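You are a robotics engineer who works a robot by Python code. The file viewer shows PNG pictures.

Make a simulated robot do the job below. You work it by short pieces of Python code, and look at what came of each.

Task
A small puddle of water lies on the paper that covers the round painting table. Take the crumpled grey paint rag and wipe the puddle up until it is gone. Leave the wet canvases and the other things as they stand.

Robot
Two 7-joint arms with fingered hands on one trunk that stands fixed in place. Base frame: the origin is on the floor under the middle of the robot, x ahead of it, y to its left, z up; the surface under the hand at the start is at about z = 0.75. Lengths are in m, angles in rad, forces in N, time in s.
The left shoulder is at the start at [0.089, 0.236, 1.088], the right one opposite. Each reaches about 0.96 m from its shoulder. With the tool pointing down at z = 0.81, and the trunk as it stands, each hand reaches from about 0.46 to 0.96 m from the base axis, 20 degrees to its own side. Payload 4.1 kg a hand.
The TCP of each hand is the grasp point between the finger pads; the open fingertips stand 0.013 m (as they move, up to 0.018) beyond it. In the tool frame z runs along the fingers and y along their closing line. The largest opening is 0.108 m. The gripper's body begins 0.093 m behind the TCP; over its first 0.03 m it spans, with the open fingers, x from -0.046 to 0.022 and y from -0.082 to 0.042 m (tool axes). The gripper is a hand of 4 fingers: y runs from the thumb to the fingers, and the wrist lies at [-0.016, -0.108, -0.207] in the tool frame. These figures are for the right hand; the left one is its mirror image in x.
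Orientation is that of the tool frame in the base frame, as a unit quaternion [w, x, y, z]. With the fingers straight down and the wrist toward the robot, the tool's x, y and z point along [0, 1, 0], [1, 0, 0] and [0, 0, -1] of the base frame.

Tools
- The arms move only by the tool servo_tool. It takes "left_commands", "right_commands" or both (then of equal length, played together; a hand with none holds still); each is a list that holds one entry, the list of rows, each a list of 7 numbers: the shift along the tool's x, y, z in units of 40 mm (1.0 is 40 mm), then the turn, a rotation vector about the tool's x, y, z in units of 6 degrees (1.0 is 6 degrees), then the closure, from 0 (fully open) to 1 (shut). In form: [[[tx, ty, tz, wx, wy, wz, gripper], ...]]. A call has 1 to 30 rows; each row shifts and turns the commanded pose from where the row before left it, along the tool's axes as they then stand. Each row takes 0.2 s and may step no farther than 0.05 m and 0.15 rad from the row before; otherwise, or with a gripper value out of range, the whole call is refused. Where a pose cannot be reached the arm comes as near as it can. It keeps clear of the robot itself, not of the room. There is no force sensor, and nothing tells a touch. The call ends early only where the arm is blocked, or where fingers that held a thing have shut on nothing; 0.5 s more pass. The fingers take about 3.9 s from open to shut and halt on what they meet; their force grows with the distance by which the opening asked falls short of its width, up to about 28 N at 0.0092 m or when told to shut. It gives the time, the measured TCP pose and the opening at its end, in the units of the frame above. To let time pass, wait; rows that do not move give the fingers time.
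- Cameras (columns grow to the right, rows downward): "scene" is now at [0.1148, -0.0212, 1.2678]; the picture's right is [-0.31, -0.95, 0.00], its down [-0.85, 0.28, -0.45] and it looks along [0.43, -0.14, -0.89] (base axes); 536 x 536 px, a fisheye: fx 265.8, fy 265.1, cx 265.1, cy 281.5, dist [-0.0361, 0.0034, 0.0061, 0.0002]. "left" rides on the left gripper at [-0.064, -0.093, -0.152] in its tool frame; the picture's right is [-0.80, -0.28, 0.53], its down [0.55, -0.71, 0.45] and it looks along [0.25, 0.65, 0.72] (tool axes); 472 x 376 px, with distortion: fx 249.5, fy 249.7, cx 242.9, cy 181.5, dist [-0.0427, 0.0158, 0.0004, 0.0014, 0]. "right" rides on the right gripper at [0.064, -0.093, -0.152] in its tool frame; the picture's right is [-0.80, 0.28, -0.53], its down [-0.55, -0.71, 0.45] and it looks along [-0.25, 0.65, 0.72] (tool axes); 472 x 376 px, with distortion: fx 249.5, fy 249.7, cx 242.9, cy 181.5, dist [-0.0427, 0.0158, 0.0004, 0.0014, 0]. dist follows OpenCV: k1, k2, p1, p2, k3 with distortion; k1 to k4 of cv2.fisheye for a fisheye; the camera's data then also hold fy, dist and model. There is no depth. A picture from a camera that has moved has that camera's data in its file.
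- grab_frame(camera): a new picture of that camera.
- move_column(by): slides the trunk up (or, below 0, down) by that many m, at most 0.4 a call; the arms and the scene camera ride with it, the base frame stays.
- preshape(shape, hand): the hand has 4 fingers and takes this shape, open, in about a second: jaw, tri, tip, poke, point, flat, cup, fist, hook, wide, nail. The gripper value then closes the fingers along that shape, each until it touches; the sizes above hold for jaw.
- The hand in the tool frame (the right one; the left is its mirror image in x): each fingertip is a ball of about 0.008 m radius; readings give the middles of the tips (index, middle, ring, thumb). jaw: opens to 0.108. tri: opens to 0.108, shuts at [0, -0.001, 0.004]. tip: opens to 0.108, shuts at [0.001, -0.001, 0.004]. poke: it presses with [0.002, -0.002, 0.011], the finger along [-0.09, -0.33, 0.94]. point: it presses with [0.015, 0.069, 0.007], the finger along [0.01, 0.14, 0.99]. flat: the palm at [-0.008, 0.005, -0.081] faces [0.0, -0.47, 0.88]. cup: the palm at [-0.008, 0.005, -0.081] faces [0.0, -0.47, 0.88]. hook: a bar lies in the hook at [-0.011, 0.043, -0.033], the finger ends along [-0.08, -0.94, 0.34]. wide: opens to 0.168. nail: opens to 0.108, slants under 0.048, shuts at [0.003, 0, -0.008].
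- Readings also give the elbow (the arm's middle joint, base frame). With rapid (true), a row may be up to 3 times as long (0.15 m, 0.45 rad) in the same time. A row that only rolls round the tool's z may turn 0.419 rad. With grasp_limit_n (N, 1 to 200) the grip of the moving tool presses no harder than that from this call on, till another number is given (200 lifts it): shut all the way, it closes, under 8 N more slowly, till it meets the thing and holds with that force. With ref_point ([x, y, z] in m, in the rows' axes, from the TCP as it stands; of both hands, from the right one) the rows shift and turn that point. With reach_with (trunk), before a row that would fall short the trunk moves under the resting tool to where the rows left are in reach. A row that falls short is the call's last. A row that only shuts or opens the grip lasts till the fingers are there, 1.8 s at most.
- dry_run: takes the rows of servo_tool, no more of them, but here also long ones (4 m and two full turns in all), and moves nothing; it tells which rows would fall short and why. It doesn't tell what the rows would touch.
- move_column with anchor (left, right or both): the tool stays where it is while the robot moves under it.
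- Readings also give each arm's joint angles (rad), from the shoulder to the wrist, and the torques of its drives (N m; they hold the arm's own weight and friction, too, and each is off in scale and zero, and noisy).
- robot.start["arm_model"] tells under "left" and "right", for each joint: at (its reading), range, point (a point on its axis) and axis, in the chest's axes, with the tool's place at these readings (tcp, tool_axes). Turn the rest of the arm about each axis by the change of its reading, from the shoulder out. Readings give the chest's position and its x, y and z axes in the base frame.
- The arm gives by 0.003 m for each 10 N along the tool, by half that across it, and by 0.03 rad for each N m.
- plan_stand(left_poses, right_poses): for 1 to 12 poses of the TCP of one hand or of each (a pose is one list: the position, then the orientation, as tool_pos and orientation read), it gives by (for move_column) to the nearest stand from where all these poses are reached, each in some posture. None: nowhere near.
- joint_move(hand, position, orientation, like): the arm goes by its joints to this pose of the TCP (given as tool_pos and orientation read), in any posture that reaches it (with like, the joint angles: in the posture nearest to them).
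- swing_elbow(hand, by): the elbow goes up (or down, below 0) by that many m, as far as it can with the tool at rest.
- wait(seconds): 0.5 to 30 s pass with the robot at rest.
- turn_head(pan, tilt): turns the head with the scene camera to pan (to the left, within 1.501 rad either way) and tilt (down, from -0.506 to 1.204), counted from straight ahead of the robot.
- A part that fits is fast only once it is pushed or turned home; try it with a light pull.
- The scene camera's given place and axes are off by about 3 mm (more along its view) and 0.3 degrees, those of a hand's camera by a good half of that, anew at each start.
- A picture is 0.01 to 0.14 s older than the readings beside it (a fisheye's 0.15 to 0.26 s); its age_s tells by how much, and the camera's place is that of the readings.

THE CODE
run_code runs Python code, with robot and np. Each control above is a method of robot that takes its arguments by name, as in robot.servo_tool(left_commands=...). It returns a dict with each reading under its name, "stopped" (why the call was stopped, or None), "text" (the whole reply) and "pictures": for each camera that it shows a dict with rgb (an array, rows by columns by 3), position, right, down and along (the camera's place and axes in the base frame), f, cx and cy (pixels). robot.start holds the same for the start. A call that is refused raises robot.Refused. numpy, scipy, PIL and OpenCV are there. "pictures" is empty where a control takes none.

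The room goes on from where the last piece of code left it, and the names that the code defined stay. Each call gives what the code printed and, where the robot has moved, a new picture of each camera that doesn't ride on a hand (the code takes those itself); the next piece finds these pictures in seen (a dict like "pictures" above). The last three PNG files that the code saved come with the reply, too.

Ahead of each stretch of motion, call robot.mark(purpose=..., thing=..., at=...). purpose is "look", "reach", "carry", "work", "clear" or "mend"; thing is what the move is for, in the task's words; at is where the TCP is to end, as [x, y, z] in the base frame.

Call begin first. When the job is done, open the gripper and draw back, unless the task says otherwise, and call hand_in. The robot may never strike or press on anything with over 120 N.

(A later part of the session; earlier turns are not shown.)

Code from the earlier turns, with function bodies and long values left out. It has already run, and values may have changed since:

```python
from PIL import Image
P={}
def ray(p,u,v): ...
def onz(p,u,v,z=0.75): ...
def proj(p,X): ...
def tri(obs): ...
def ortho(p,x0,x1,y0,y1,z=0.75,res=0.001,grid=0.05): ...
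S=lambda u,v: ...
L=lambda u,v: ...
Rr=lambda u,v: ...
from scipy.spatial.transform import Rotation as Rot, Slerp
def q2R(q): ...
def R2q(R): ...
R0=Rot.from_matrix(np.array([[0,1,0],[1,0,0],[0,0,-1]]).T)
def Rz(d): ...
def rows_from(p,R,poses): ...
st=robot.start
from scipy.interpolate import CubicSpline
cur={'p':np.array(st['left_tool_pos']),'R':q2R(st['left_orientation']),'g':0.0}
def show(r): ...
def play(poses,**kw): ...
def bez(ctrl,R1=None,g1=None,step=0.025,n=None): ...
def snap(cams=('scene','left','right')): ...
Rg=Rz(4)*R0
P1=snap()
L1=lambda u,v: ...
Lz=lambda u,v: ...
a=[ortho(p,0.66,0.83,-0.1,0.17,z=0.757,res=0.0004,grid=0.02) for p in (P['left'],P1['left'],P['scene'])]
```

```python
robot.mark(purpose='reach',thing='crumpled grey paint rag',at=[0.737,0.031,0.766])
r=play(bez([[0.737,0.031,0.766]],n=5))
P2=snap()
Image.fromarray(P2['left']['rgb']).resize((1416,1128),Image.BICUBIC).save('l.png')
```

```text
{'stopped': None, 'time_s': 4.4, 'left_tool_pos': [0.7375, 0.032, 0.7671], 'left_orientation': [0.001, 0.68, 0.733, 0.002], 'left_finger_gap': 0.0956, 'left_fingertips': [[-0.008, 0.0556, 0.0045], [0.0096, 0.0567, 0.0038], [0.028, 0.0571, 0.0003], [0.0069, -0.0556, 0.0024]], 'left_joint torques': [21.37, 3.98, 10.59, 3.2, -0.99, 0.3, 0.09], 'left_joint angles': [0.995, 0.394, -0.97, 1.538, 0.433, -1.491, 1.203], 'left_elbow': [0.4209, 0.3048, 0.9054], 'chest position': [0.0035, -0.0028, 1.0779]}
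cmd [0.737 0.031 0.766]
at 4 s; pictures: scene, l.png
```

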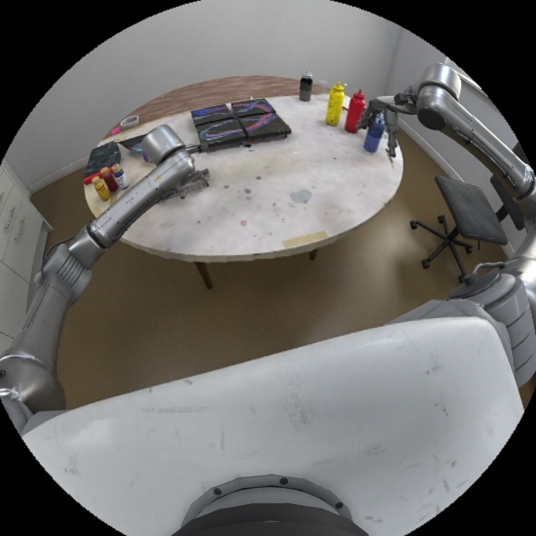

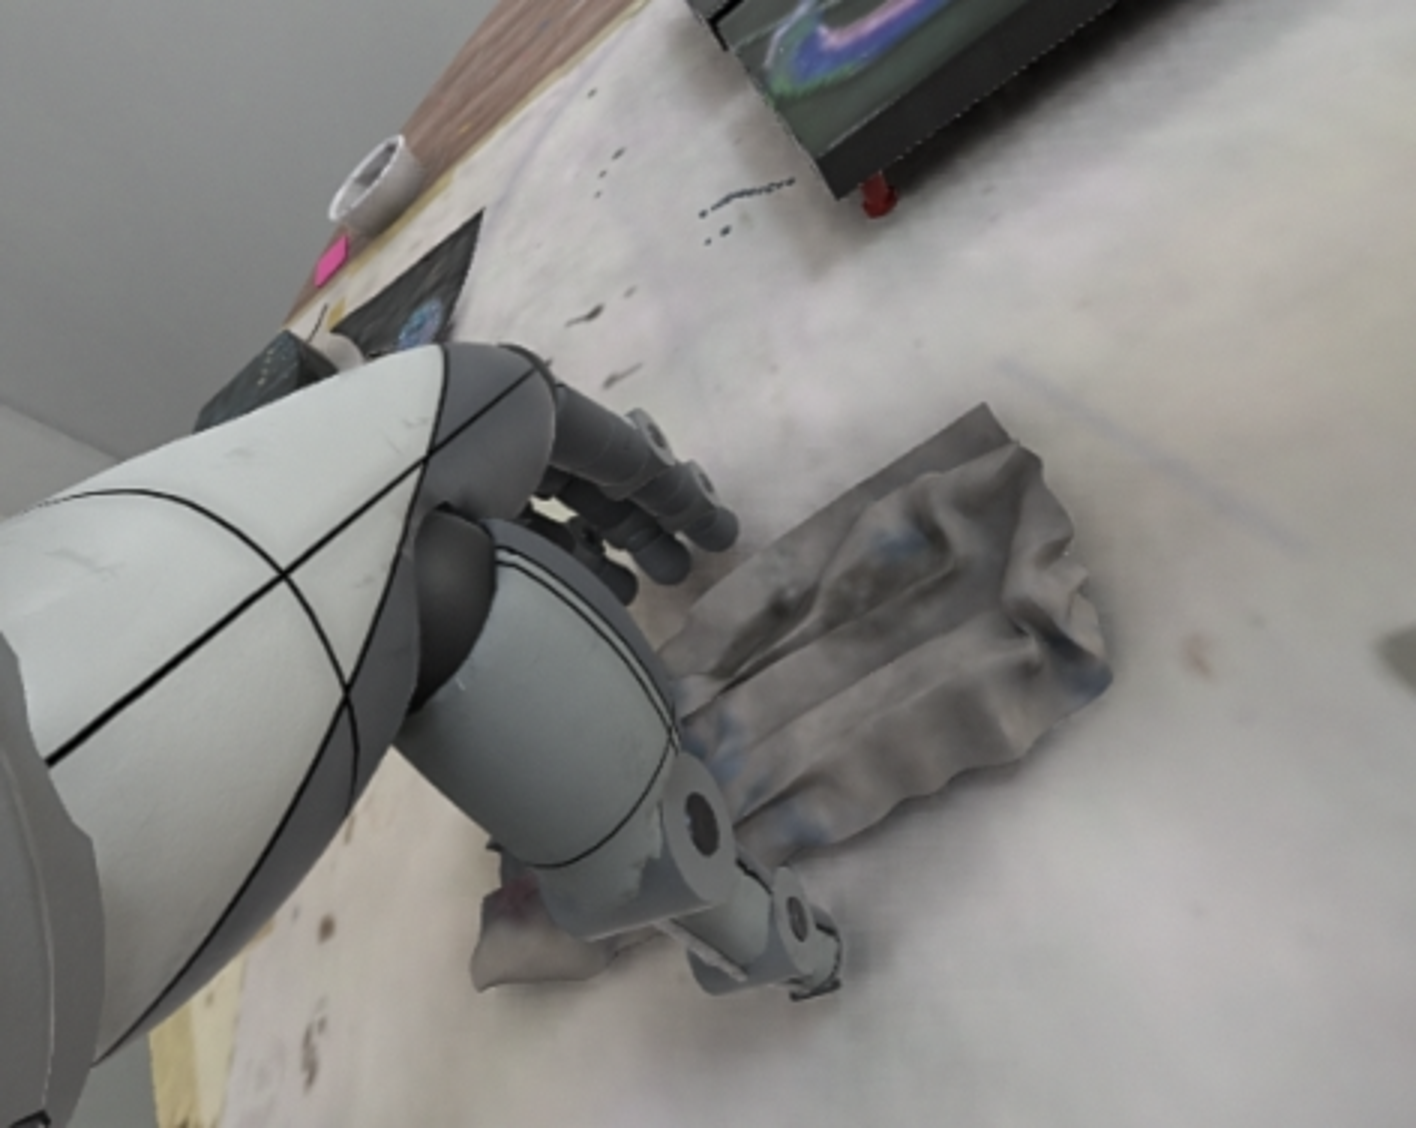

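```python
L2=lambda u,v:(P2['left'],(u+.5)/3-.5,(v+.5)/3-.5)
print(tri([Lz(1162,381),L1(1211,719),L2(1197,655)]),tri([L(529,511),L1(449,940),L2(326,927)]))
r=play([(cur['p'],cur['R'],1.0)],grasp_limit_n=18)
P3=snap()
Image.fromarray(P3['left']['rgb']).resize((1416,1128),Image.BICUBIC).save('l.png')
```

```text
(array([ 0.7043, -0.0607,  0.7576]), [0.0007, 0.0007, 0.0011]) (array([0.7418, 0.2155, 0.7538]), [0.0001, 0.0004, 0.0004])
{'stopped': None, 'time_s': 9.1, 'left_tool_pos': [0.7376, 0.0324, 0.7673], 'left_orientation': [0.0, 0.68, 0.733, 0.003], 'left_finger_gap': 0.0, 'left_fingertips': [[-0.0101, 0.0044, 0.0045], [0.0116, 0.0018, 0.0052], [0.027, 0.0012, -0.0002], [-0.0009, -0.0088, 0.0041]], 'left_joint torques': [21.31, 2.62, 10.34, 2.46, -0.9, 0.14, 0.06], 'left_joint angles': [0.993, 0.394, -0.969, 1.538, 0.433, -1.491, 1.203], 'left_elbow': [0.4211, 0.303, 0.9036], 'chest position': [0.0034, -0.0028, 1.0779]}
cmd [0.737 0.031 0.766]
at 10 s; pictures: scene, l.png
```

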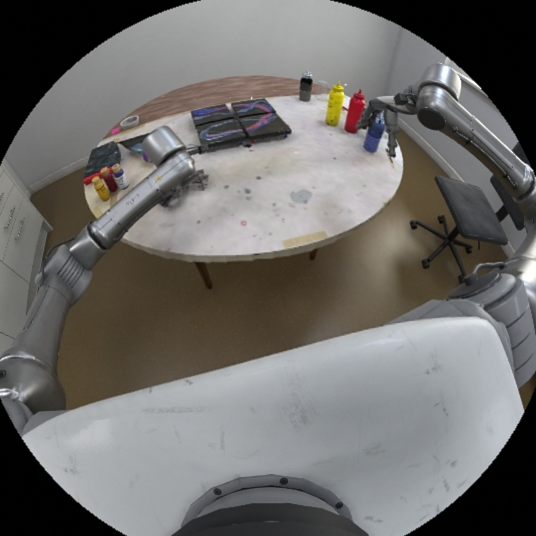

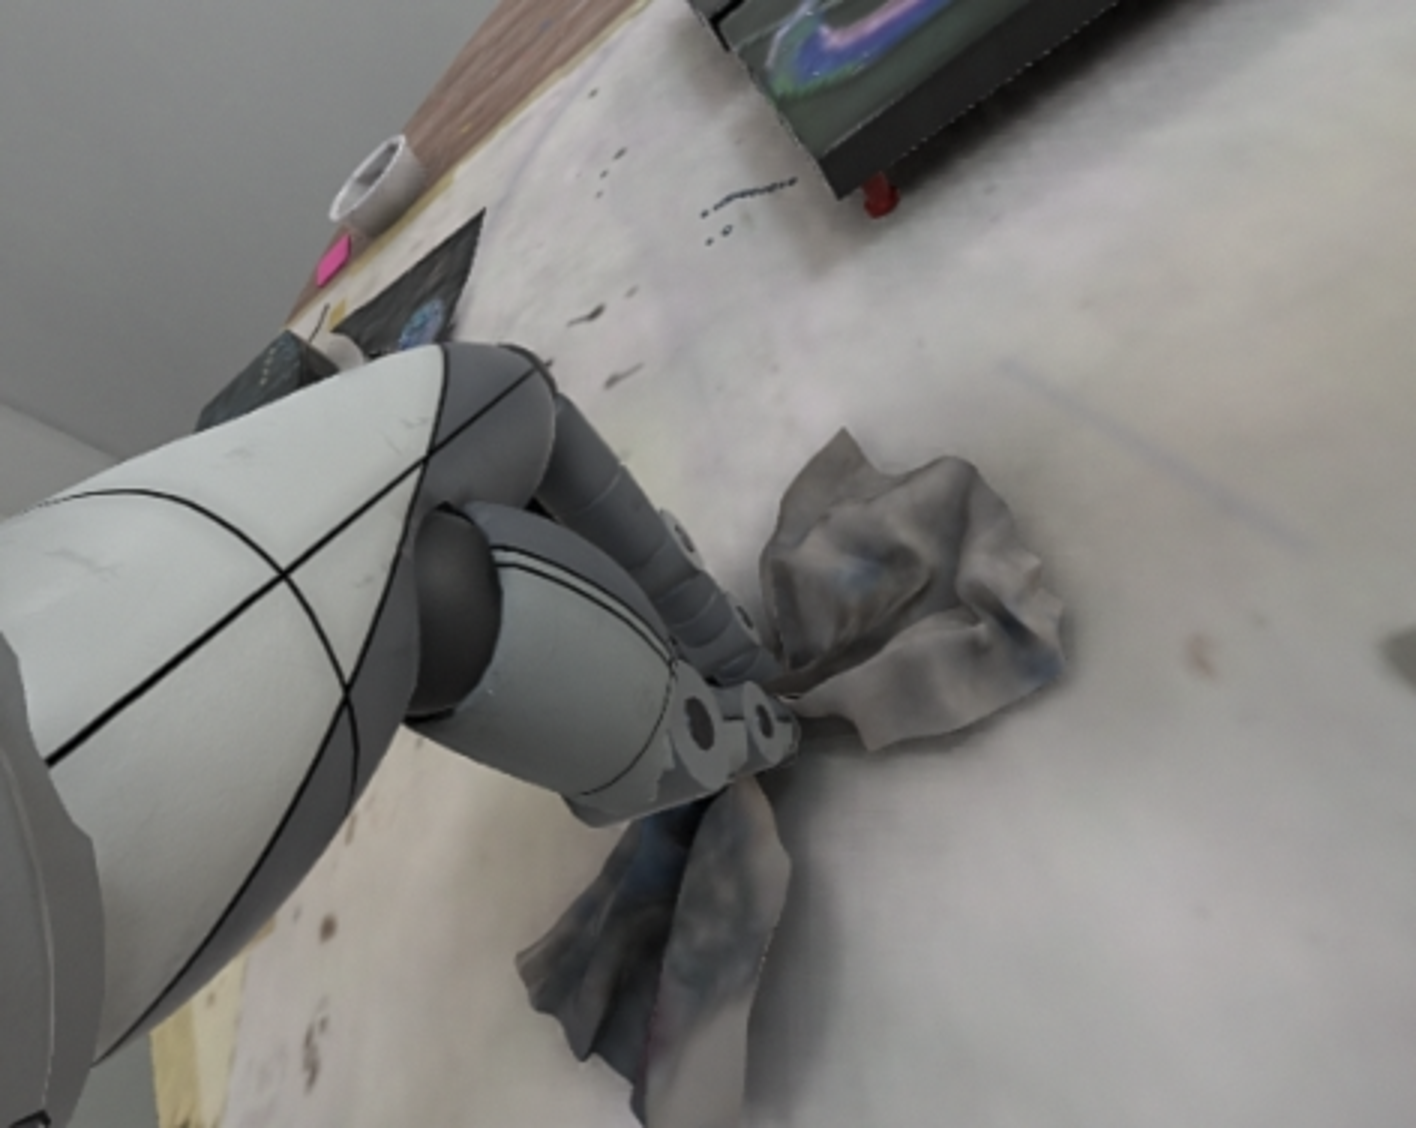

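```python
robot.mark(purpose='carry',thing='crumpled grey paint rag',at=[0.61,-0.21,0.77])
r=play(bez([[0.737,0.031,0.84],[0.715,-0.01,0.85]],Rz(0)*R0,n=7))
P4=snap()
def views(Q):
    Image.fromarray(Q['left']['rgb']).resize((944,752),Image.BICUBIC).save('l.png')
    Image.fromarray(Q['right']['rgb']).resize((944,752),Image.BICUBIC).save('r.png')
    Image.fromarray(Q['scene']['rgb']).crop((70,50,430,290)).resize((1440,960),Image.LANCZOS).save('s.png')
views(P4)
```

```text
{'stopped': None, 'time_s': 11.7, 'left_tool_pos': [0.7153, -0.0093, 0.8528], 'left_orientation': [0.0, 0.705, 0.709, 0.002], 'left_finger_gap': 0.0, 'left_fingertips': [[-0.0102, 0.004, 0.0051], [0.0116, 0.0018, 0.0052], [0.027, 0.0012, -0.0002], [-0.0006, -0.0081, 0.003]], 'left_joint torques': [22.72, 3.93, 11.09, 2.19, -0.8, 0.25, -0.01], 'left_joint angles': [1.108, 0.374, -0.92, 1.644, 0.531, -1.646, 1.187], 'left_elbow': [0.4409, 0.2856, 0.9416], 'chest position': [0.003, -0.0028, 1.0766]}
cmd [ 0.715 -0.01   0.85 ]
at 12 s; pictures: scene, l.png, r.png, s.png
```

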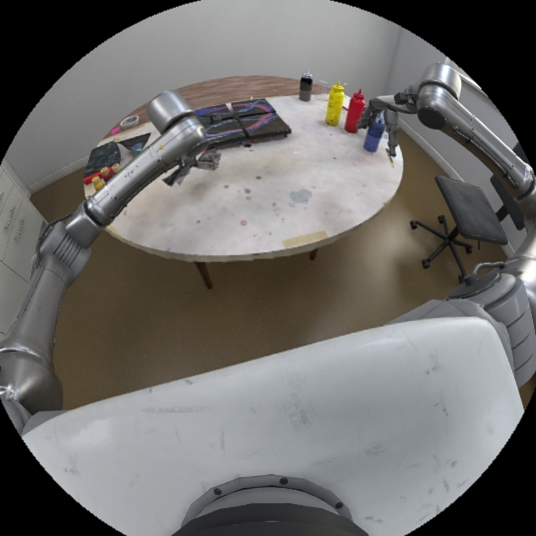

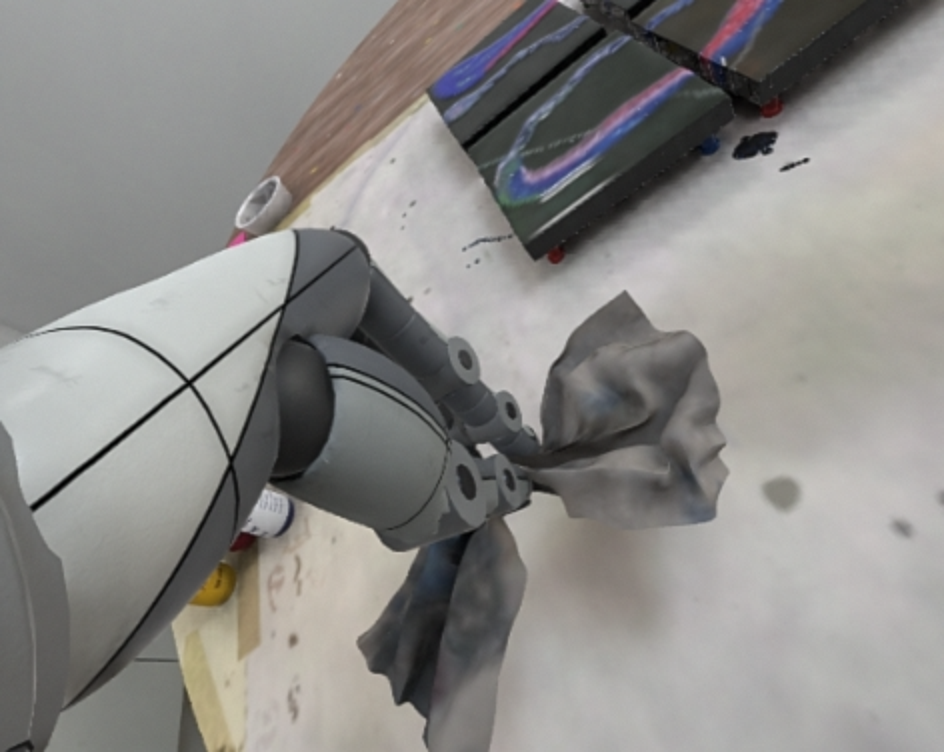

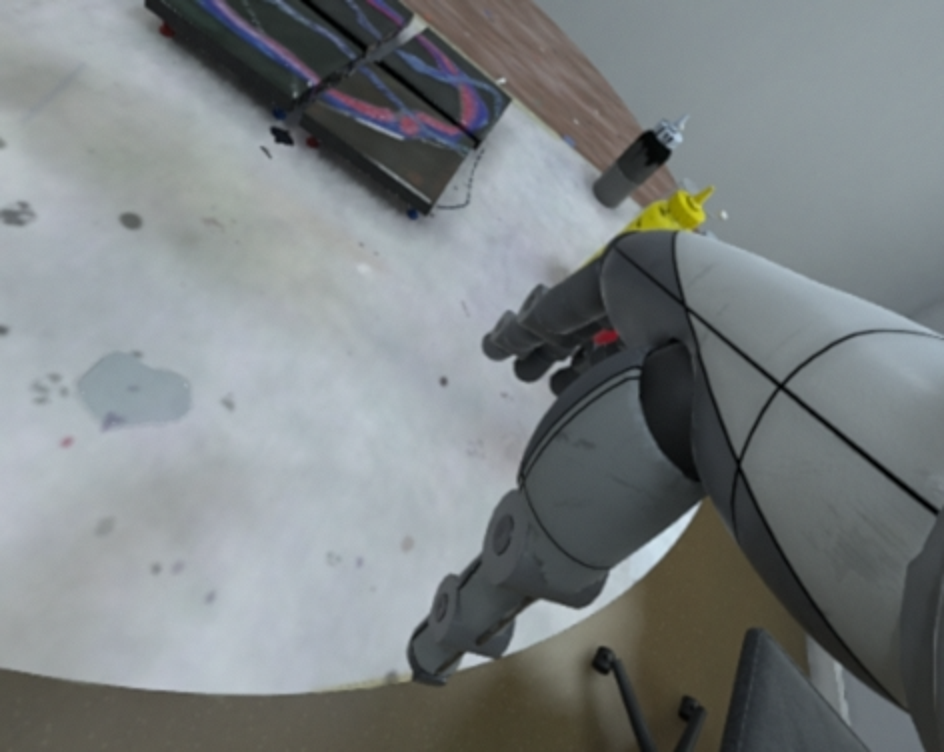

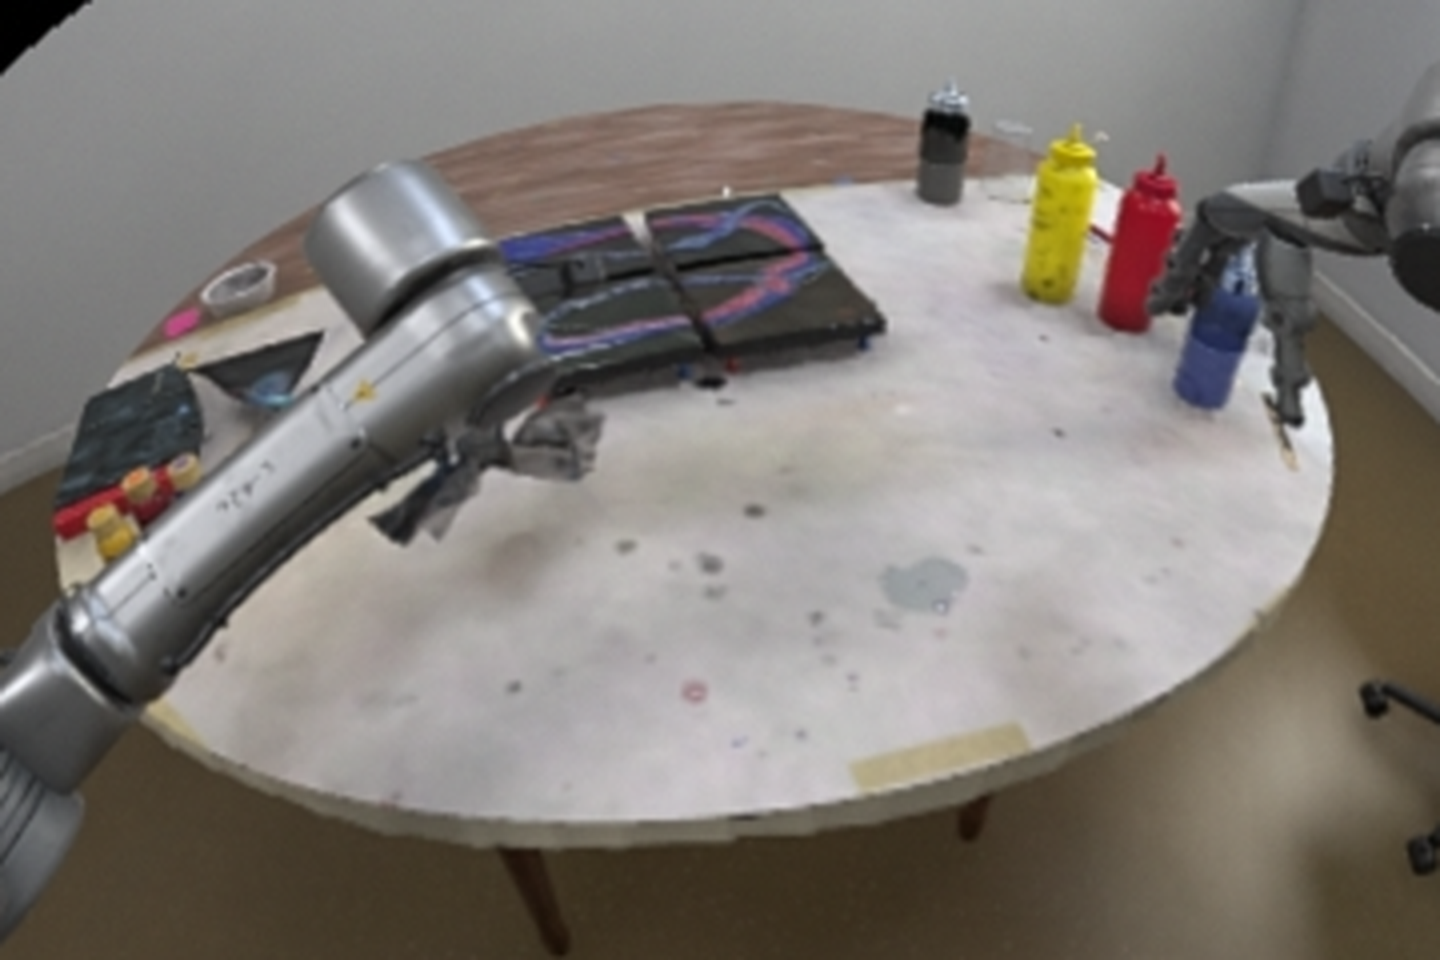

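```python
Rw=Rz(-22)*R0
path=bez([[0.66,-0.16,0.85],[0.635,-0.27,0.85],[0.635,-0.275,0.80]],Rw,step=0.028)
test=path+[([0.635,-0.275,0.765],Rw,1),([0.53,-0.26,0.765],Rw,1),([0.54,-0.33,0.765],Rw,1),([0.64,-0.34,0.765],Rw,1)]
print(robot.dry_run(left_commands=[rows_from(cur['p'],cur['R'],test)])['text'])
robot.mark(purpose='carry',thing='crumpled grey paint rag',at=[0.635,-0.275,0.766])
r=play(path)
P5=snap();views(P5)
```

```text
left hand would fall short: row 15 (row 15: the arm would meet the robot's body; short by 0.011 m and 0.0 rad; no clear posture reaches the last pose from here; it does with the tool turned by [-0.105, -0.244, 0.0] rad about the base axes; with reach_with the robot looks for a place from which the rows are in reach)
left fingertips at the last pose, as now bent (base frame): [[0.641, -0.349, 0.761], [0.647, -0.329, 0.761], [0.652, -0.314, 0.766], [0.632, -0.336, 0.763]]
{'stopped': None, 'time_s': 14.4, 'left_tool_pos': [0.6373, -0.2755, 0.8004], 'left_orientation': [-0.001, 0.828, 0.56, 0.001], 'left_finger_gap': 0.0, 'left_fingertips': [[-0.0102, 0.004, 0.0051], [0.0116, 0.0018, 0.0052], [0.027, 0.0012, -0.0002], [-0.0006, -0.0081, 0.003]], 'left_joint torques': [20.32, 2.62, 11.36, 1.33, -1.04, 0.24, 0.07], 'left_joint angles': [1.358, -0.031, -1.262, 1.258, 0.665, -1.306, 1.22], 'left_elbow': [0.4383, 0.1059, 0.9884], 'chest position': [0.0036, -0.0031, 1.0774]}
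cmd [ 0.635 -0.275  0.8  ]
at 14 s; pictures: scene, l.png, r.png, s.png
```

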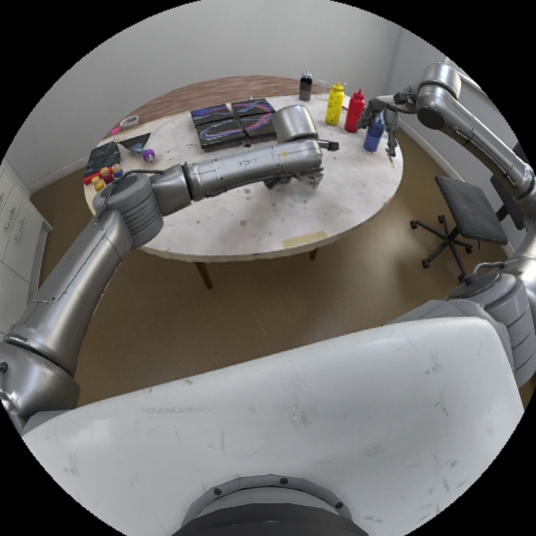

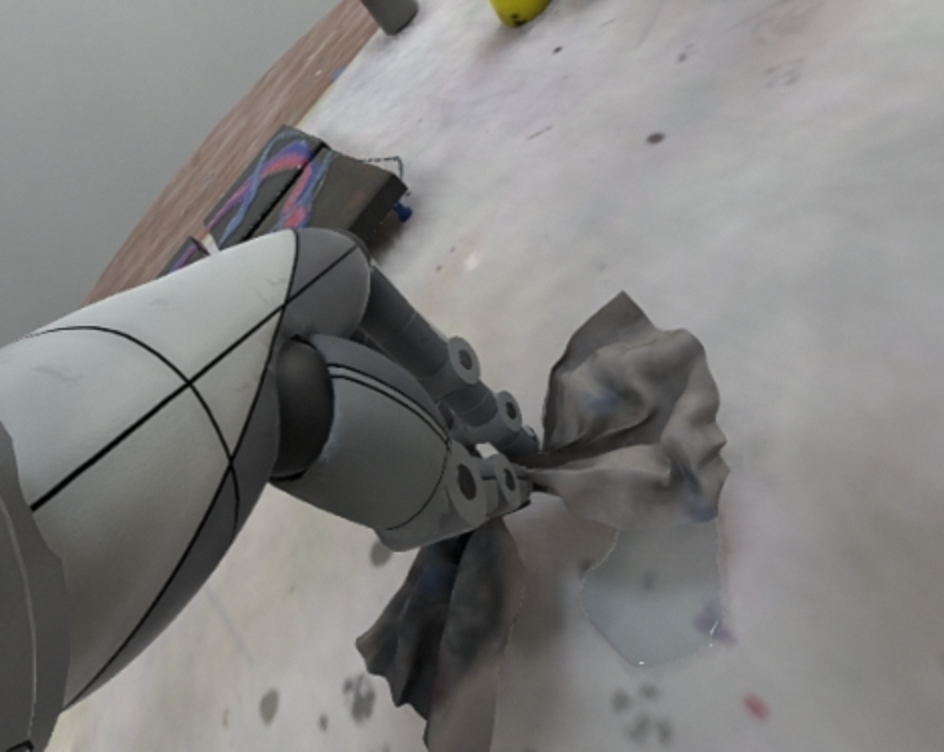

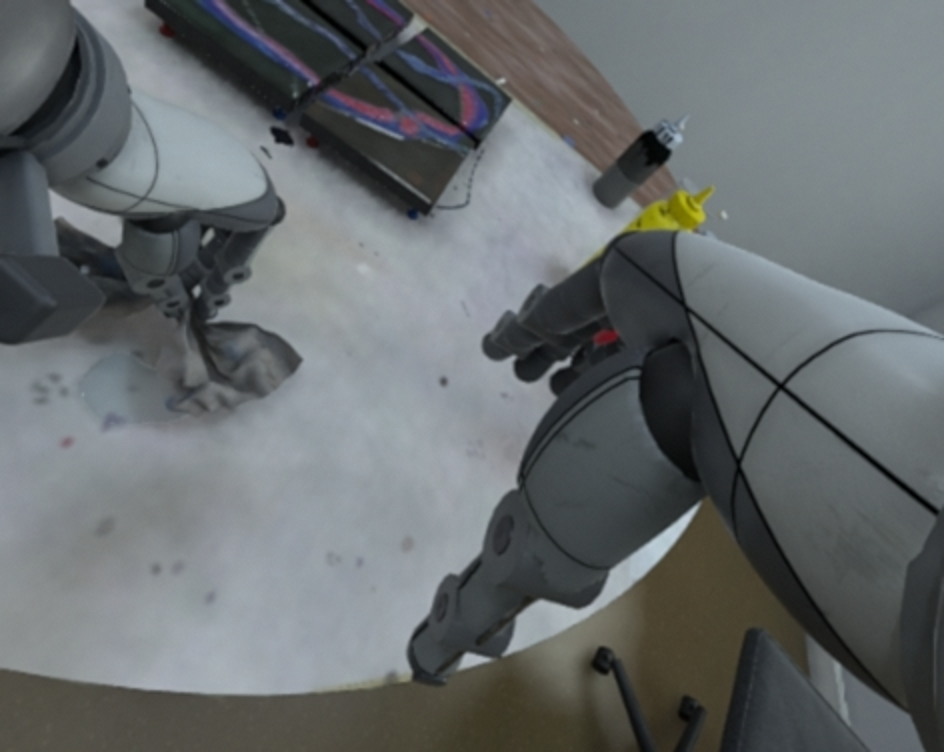

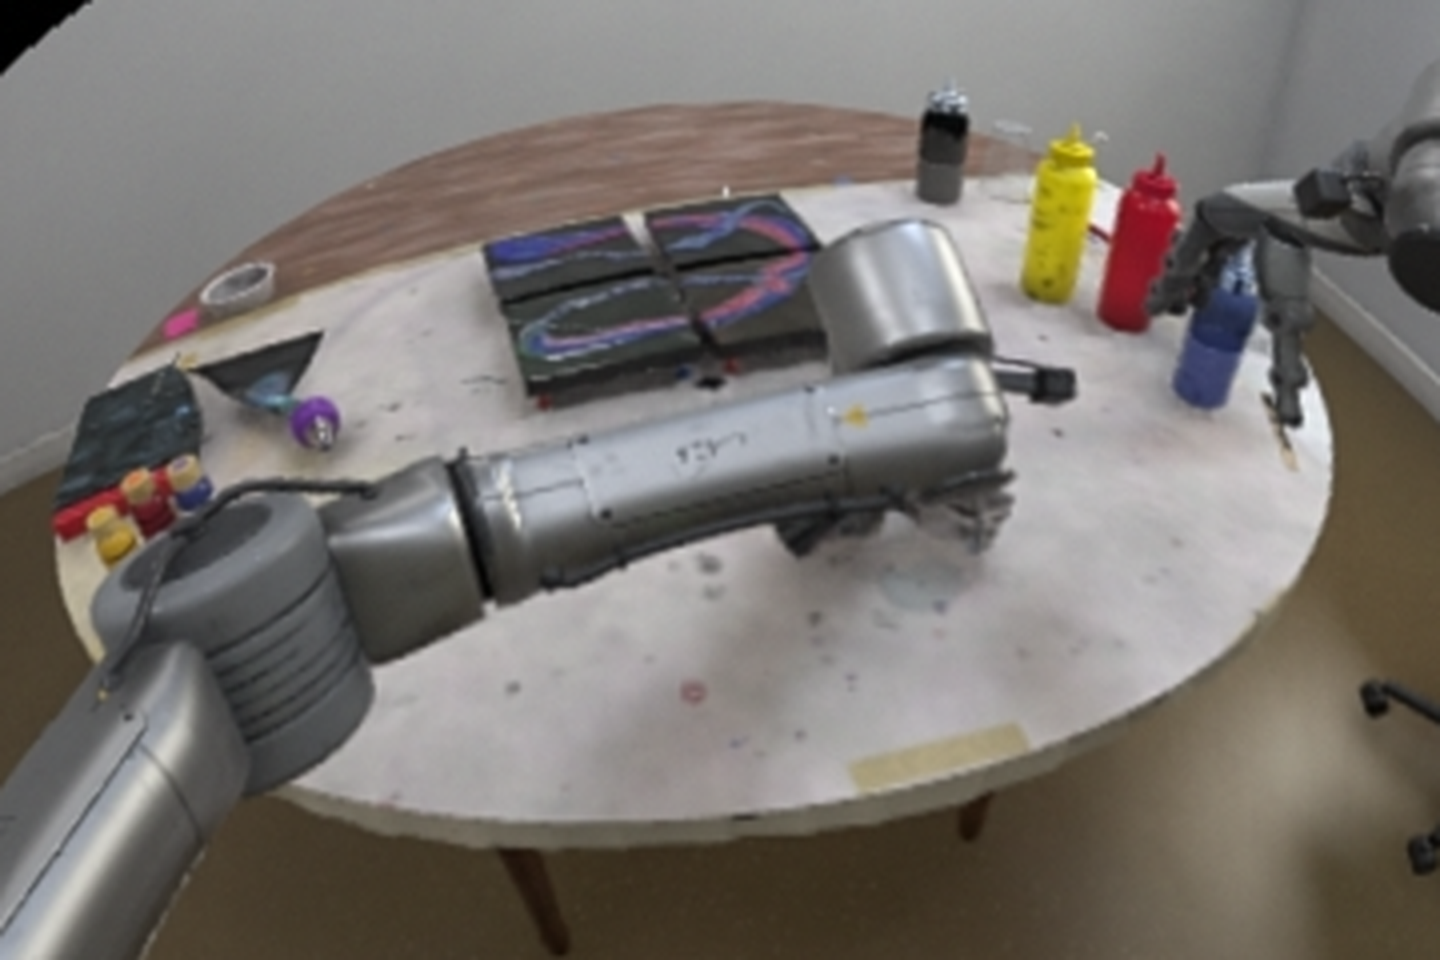

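```python
def X2(p,u,v): return (p,(u+.5)/2-.5,(v+.5)/2-.5)
print(tri([X2(P5['left'],755,707),X2(P5['right'],66,441),S(941,635)]))
print(tri([X2(P5['left'],656,138),X2(P5['right'],443,381),S(1059,433)]))
print(tri([X2(P5['left'],650,580),X2(P['right'],134,388)]))
print(tri([X2(P5['left'],269,707),X2(P4['left'],782,493),S(626,547)]))
print(tri([X2(P5['left'],323,722),X2(P4['left'],903,527)]))
print('rag corner',tri([X2(P5['left'],624,291),X2(P5['right'],302,361)]))
print('rag corner2',tri([X2(P5['left'],716,517),X2(P5['right'],168,406)]))
Image.fromarray(np.hstack([ortho(p,0.50,0.68,-0.37,-0.19,z=0.752,res=0.0003,grid=0.02) for p in (P['right'],P5['left'])])).save('o.png')
for yaw in (-22,-30,-40):
    Rt=Rz(yaw)*R0
    test=[([0.635,-0.275,0.765],Rw,1),([0.55,-0.28,0.765],Rt,1),([0.55,-0.30,0.765],Rt,1),([0.56,-0.32,0.765],Rt,1),([0.58,-0.33,0.765],Rt,1),([0.53,-0.30,0.765],Rt,1)]
    print(yaw,robot.dry_run(left_commands=[rows_from(cur['p'],cur['R'],test)])['text'])
```

```text
(array([ 0.5387, -0.2716,  0.7499]), [0.0008, 0.0007, 0.0003])
(array([ 0.7321, -0.4669,  0.7505]), [0.0007, 0.0005, 0.0005])
(array([ 0.585 , -0.2788,  0.7532]), [0.0008, 0.0008])
(array([ 0.6875, -0.0924,  0.7518]), [0.0012, 0.0007, 0.0008])
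(array([ 0.6561, -0.1215,  0.7516]), [0.0008, 0.0008])
rag corner (array([ 0.6425, -0.3571,  0.7994]), [0.0002, 0.0002])
rag corner2 (array([ 0.5706, -0.31  ,  0.794 ]), [0.0011, 0.0011])
-22 every row is in reach
left fingertips at the last pose, as now bent (base frame): [[0.531, -0.31, 0.761], [0.537, -0.289, 0.761], [0.542, -0.274, 0.766], [0.522, -0.296, 0.763]]
-30 every row is in reach
left fingertips at the last pose, as now bent (base frame): [[0.529, -0.309, 0.761], [0.538, -0.29, 0.761], [0.545, -0.276, 0.766], [0.522, -0.295, 0.763]]
-40 every row is in reach
left fingertips at the last pose, as now bent (base frame): [[0.527, -0.309, 0.761], [0.539, -0.292, 0.761], [0.549, -0.279, 0.766], [0.523, -0.294, 0.763]]
at 14 s; pictures: scene, o.png
```

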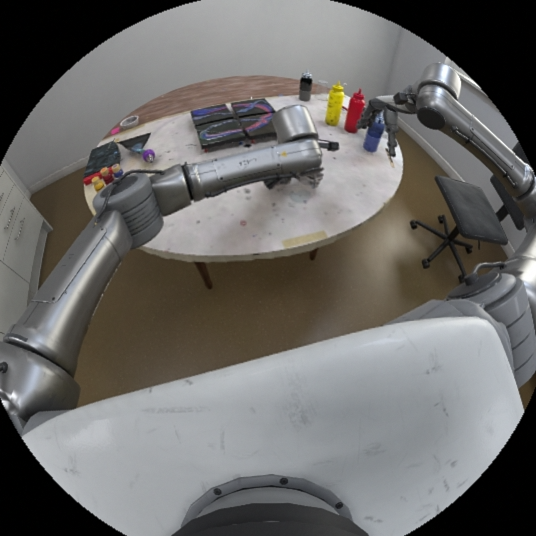

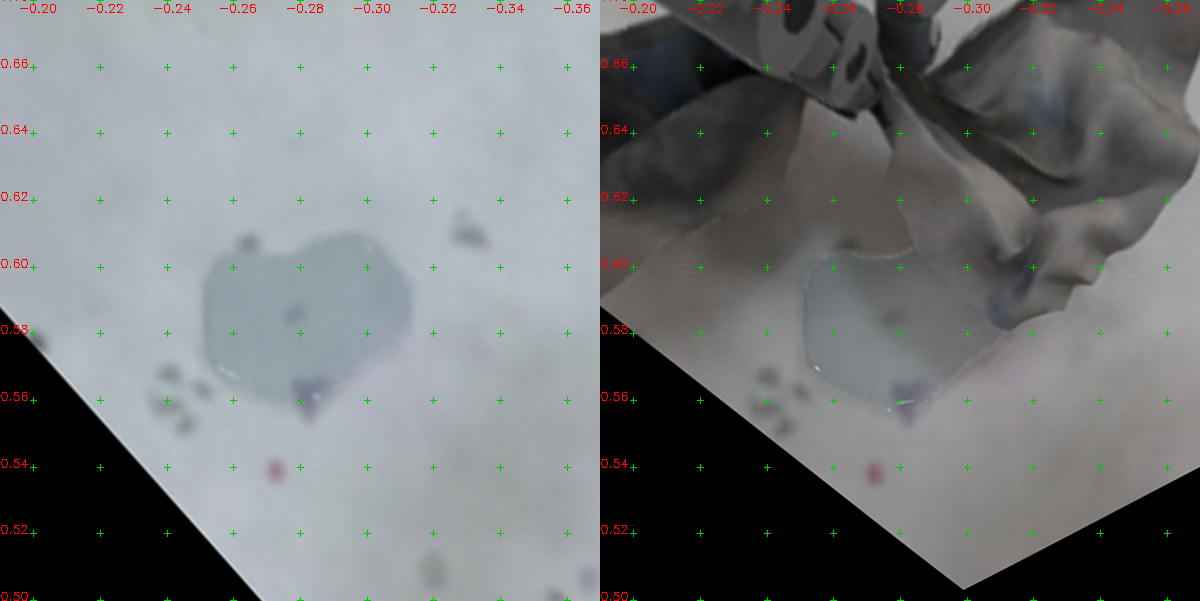

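```python
robot.mark(purpose='work',thing='puddle of water',at=[0.622,-0.29,0.765])
r=play(bez([[0.632,-0.28,0.775],[0.622,-0.29,0.765]],n=4))
P6=snap();views(P6)
```

```text
{'stopped': None, 'time_s': 15.7, 'left_tool_pos': [0.6229, -0.2897, 0.7651], 'left_orientation': [-0.001, 0.828, 0.56, 0.0], 'left_finger_gap': 0.0, 'left_fingertips': [[-0.0102, 0.004, 0.0051], [0.0116, 0.0018, 0.0052], [0.027, 0.0012, -0.0002], [-0.0006, -0.0081, 0.003]], 'left_joint torques': [19.63, 2.48, 10.54, 1.18, -0.93, 0.0, 0.1], 'left_joint angles': [1.438, -0.037, -1.47, 1.241, 0.756, -1.175, 1.382], 'left_elbow': [0.4393, 0.0974, 1.0091], 'chest position': [0.0034, -0.0033, 1.0775]}
cmd [ 0.622 -0.29   0.765]
at 16 s; pictures: scene, l.png, r.png, s.png
```

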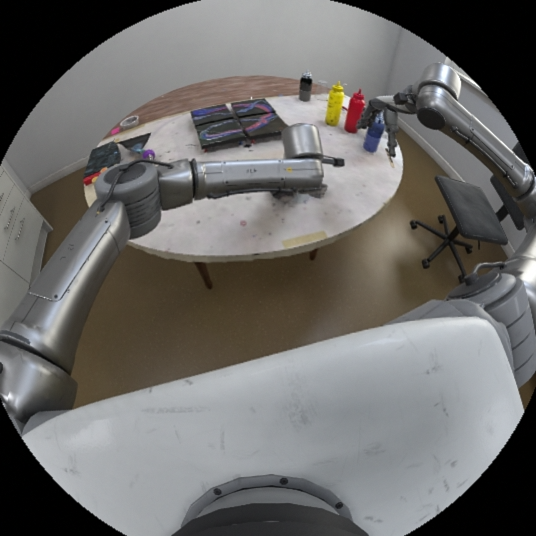

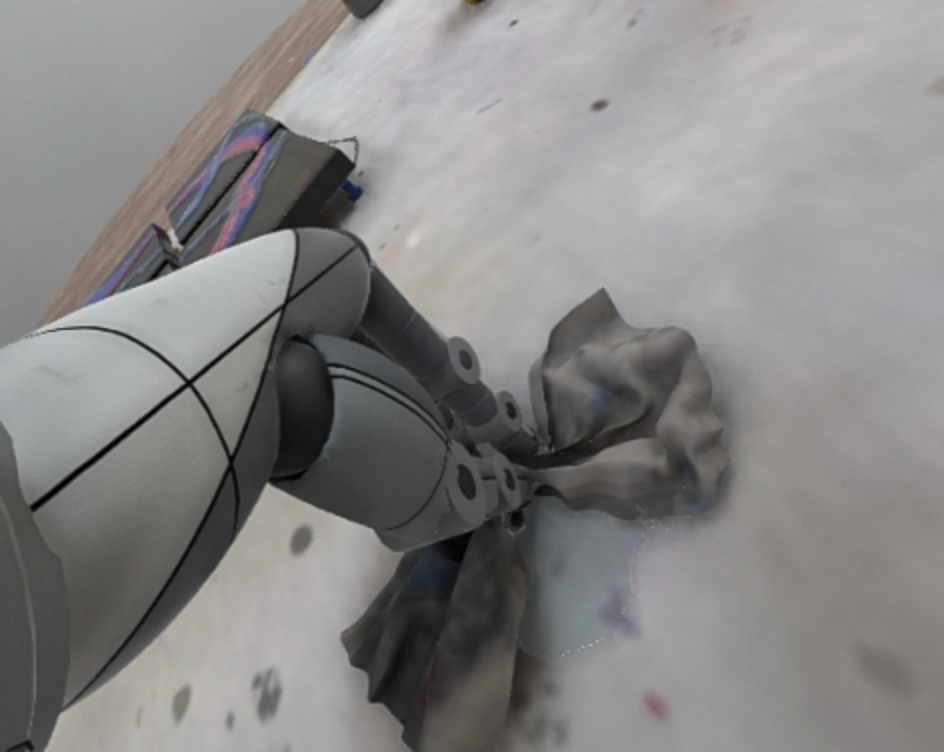

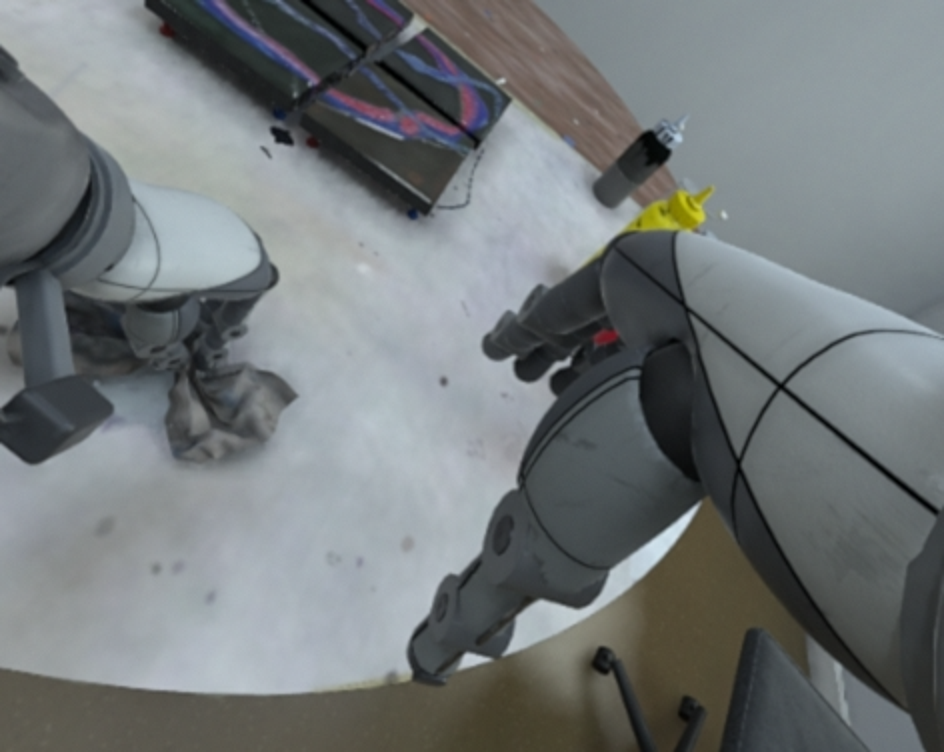

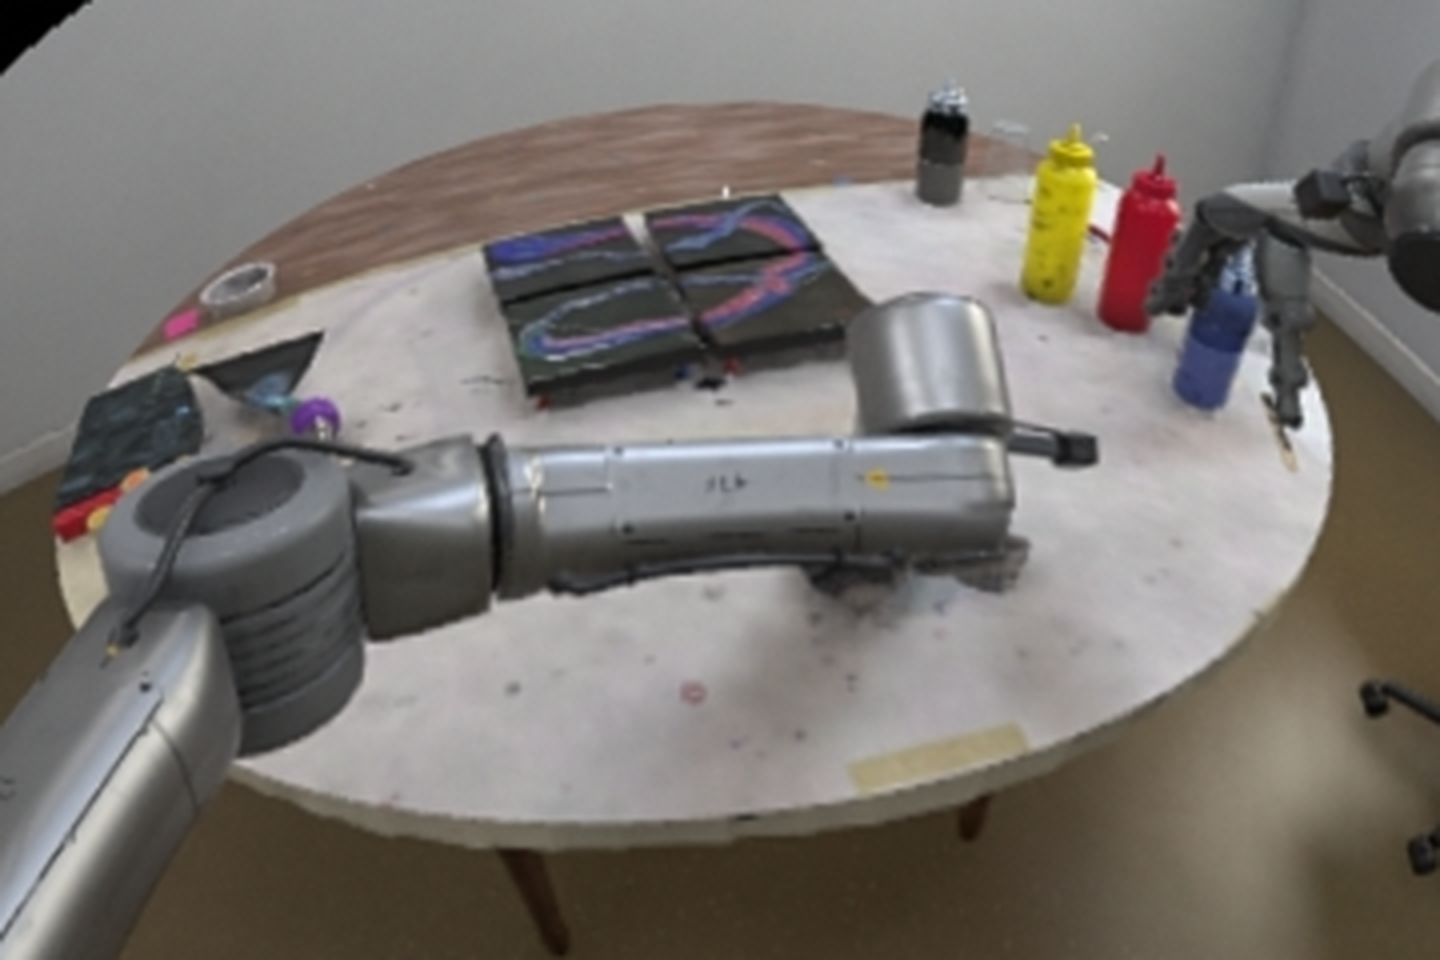

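```python
def spline(pts,step=0.012,R1=None):
    C=np.array([cur['p']]+[np.array(p,float) for p in pts]);t=np.r_[0,np.cumsum(np.linalg.norm(np.diff(C,axis=0),axis=1))]
    B=CubicSpline(t,C,bc_type='natural')(np.linspace(0,t[-1],1000))
    B[:,2]=np.interp(np.linspace(0,t[-1],1000),t,C[:,2])
    s=np.r_[0,np.cumsum(np.linalg.norm(np.diff(B,axis=0),axis=1))];n=int(np.ceil(s[-1]/step))
    sl=Slerp([0,1],Rot.concatenate([cur['R'],cur['R'] if R1 is None else R1]))
    return [(np.array([np.interp(i/n*s[-1],s,B[:,j]) for j in range(3)]),sl(i/n),cur['g']) for i in range(1,n+1)]
z=0.7642
path=spline([[0.595,-0.298,z],[0.562,-0.295,z],[0.547,-0.278,z],[0.562,-0.262,z],[0.595,-0.262,z],[0.64,-0.275,z]],step=0.011)
t=robot.dry_run(left_commands=[rows_from(cur['p'],cur['R'],path)])['text'];print(len(path),t)
if t.startswith('every'):
    robot.mark(purpose='work',thing='puddle of water',at=[0.64,-0.275,z])
    r=play(path)
    P7=snap();views(P7)
```

```text
18 every row is in reach
left fingertips at the last pose, as now bent (base frame): [[0.641, -0.284, 0.76], [0.646, -0.264, 0.76], [0.652, -0.249, 0.765], [0.632, -0.271, 0.762]]
{'stopped': None, 'time_s': 19.9, 'left_tool_pos': [0.6404, -0.273, 0.7657], 'left_orientation': [-0.002, 0.828, 0.56, -0.001], 'left_finger_gap': 0.0, 'left_fingertips': [[-0.0102, 0.004, 0.0051], [0.0116, 0.0018, 0.0052], [0.027, 0.0012, -0.0002], [-0.0006, -0.0081, 0.003]], 'left_joint torques': [20.86, 4.36, 10.99, 0.16, -0.89, -0.07, 0.02], 'left_joint angles': [1.511, 0.019, -1.571, 1.26, 0.845, -1.084, 1.428], 'left_elbow': [0.4484, 0.1065, 1.0384], 'chest position': [0.0036, -0.0033, 1.0774]}
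cmd [ 0.64   -0.275   0.7642]
at 20 s; pictures: scene, l.png, r.png, s.png
```

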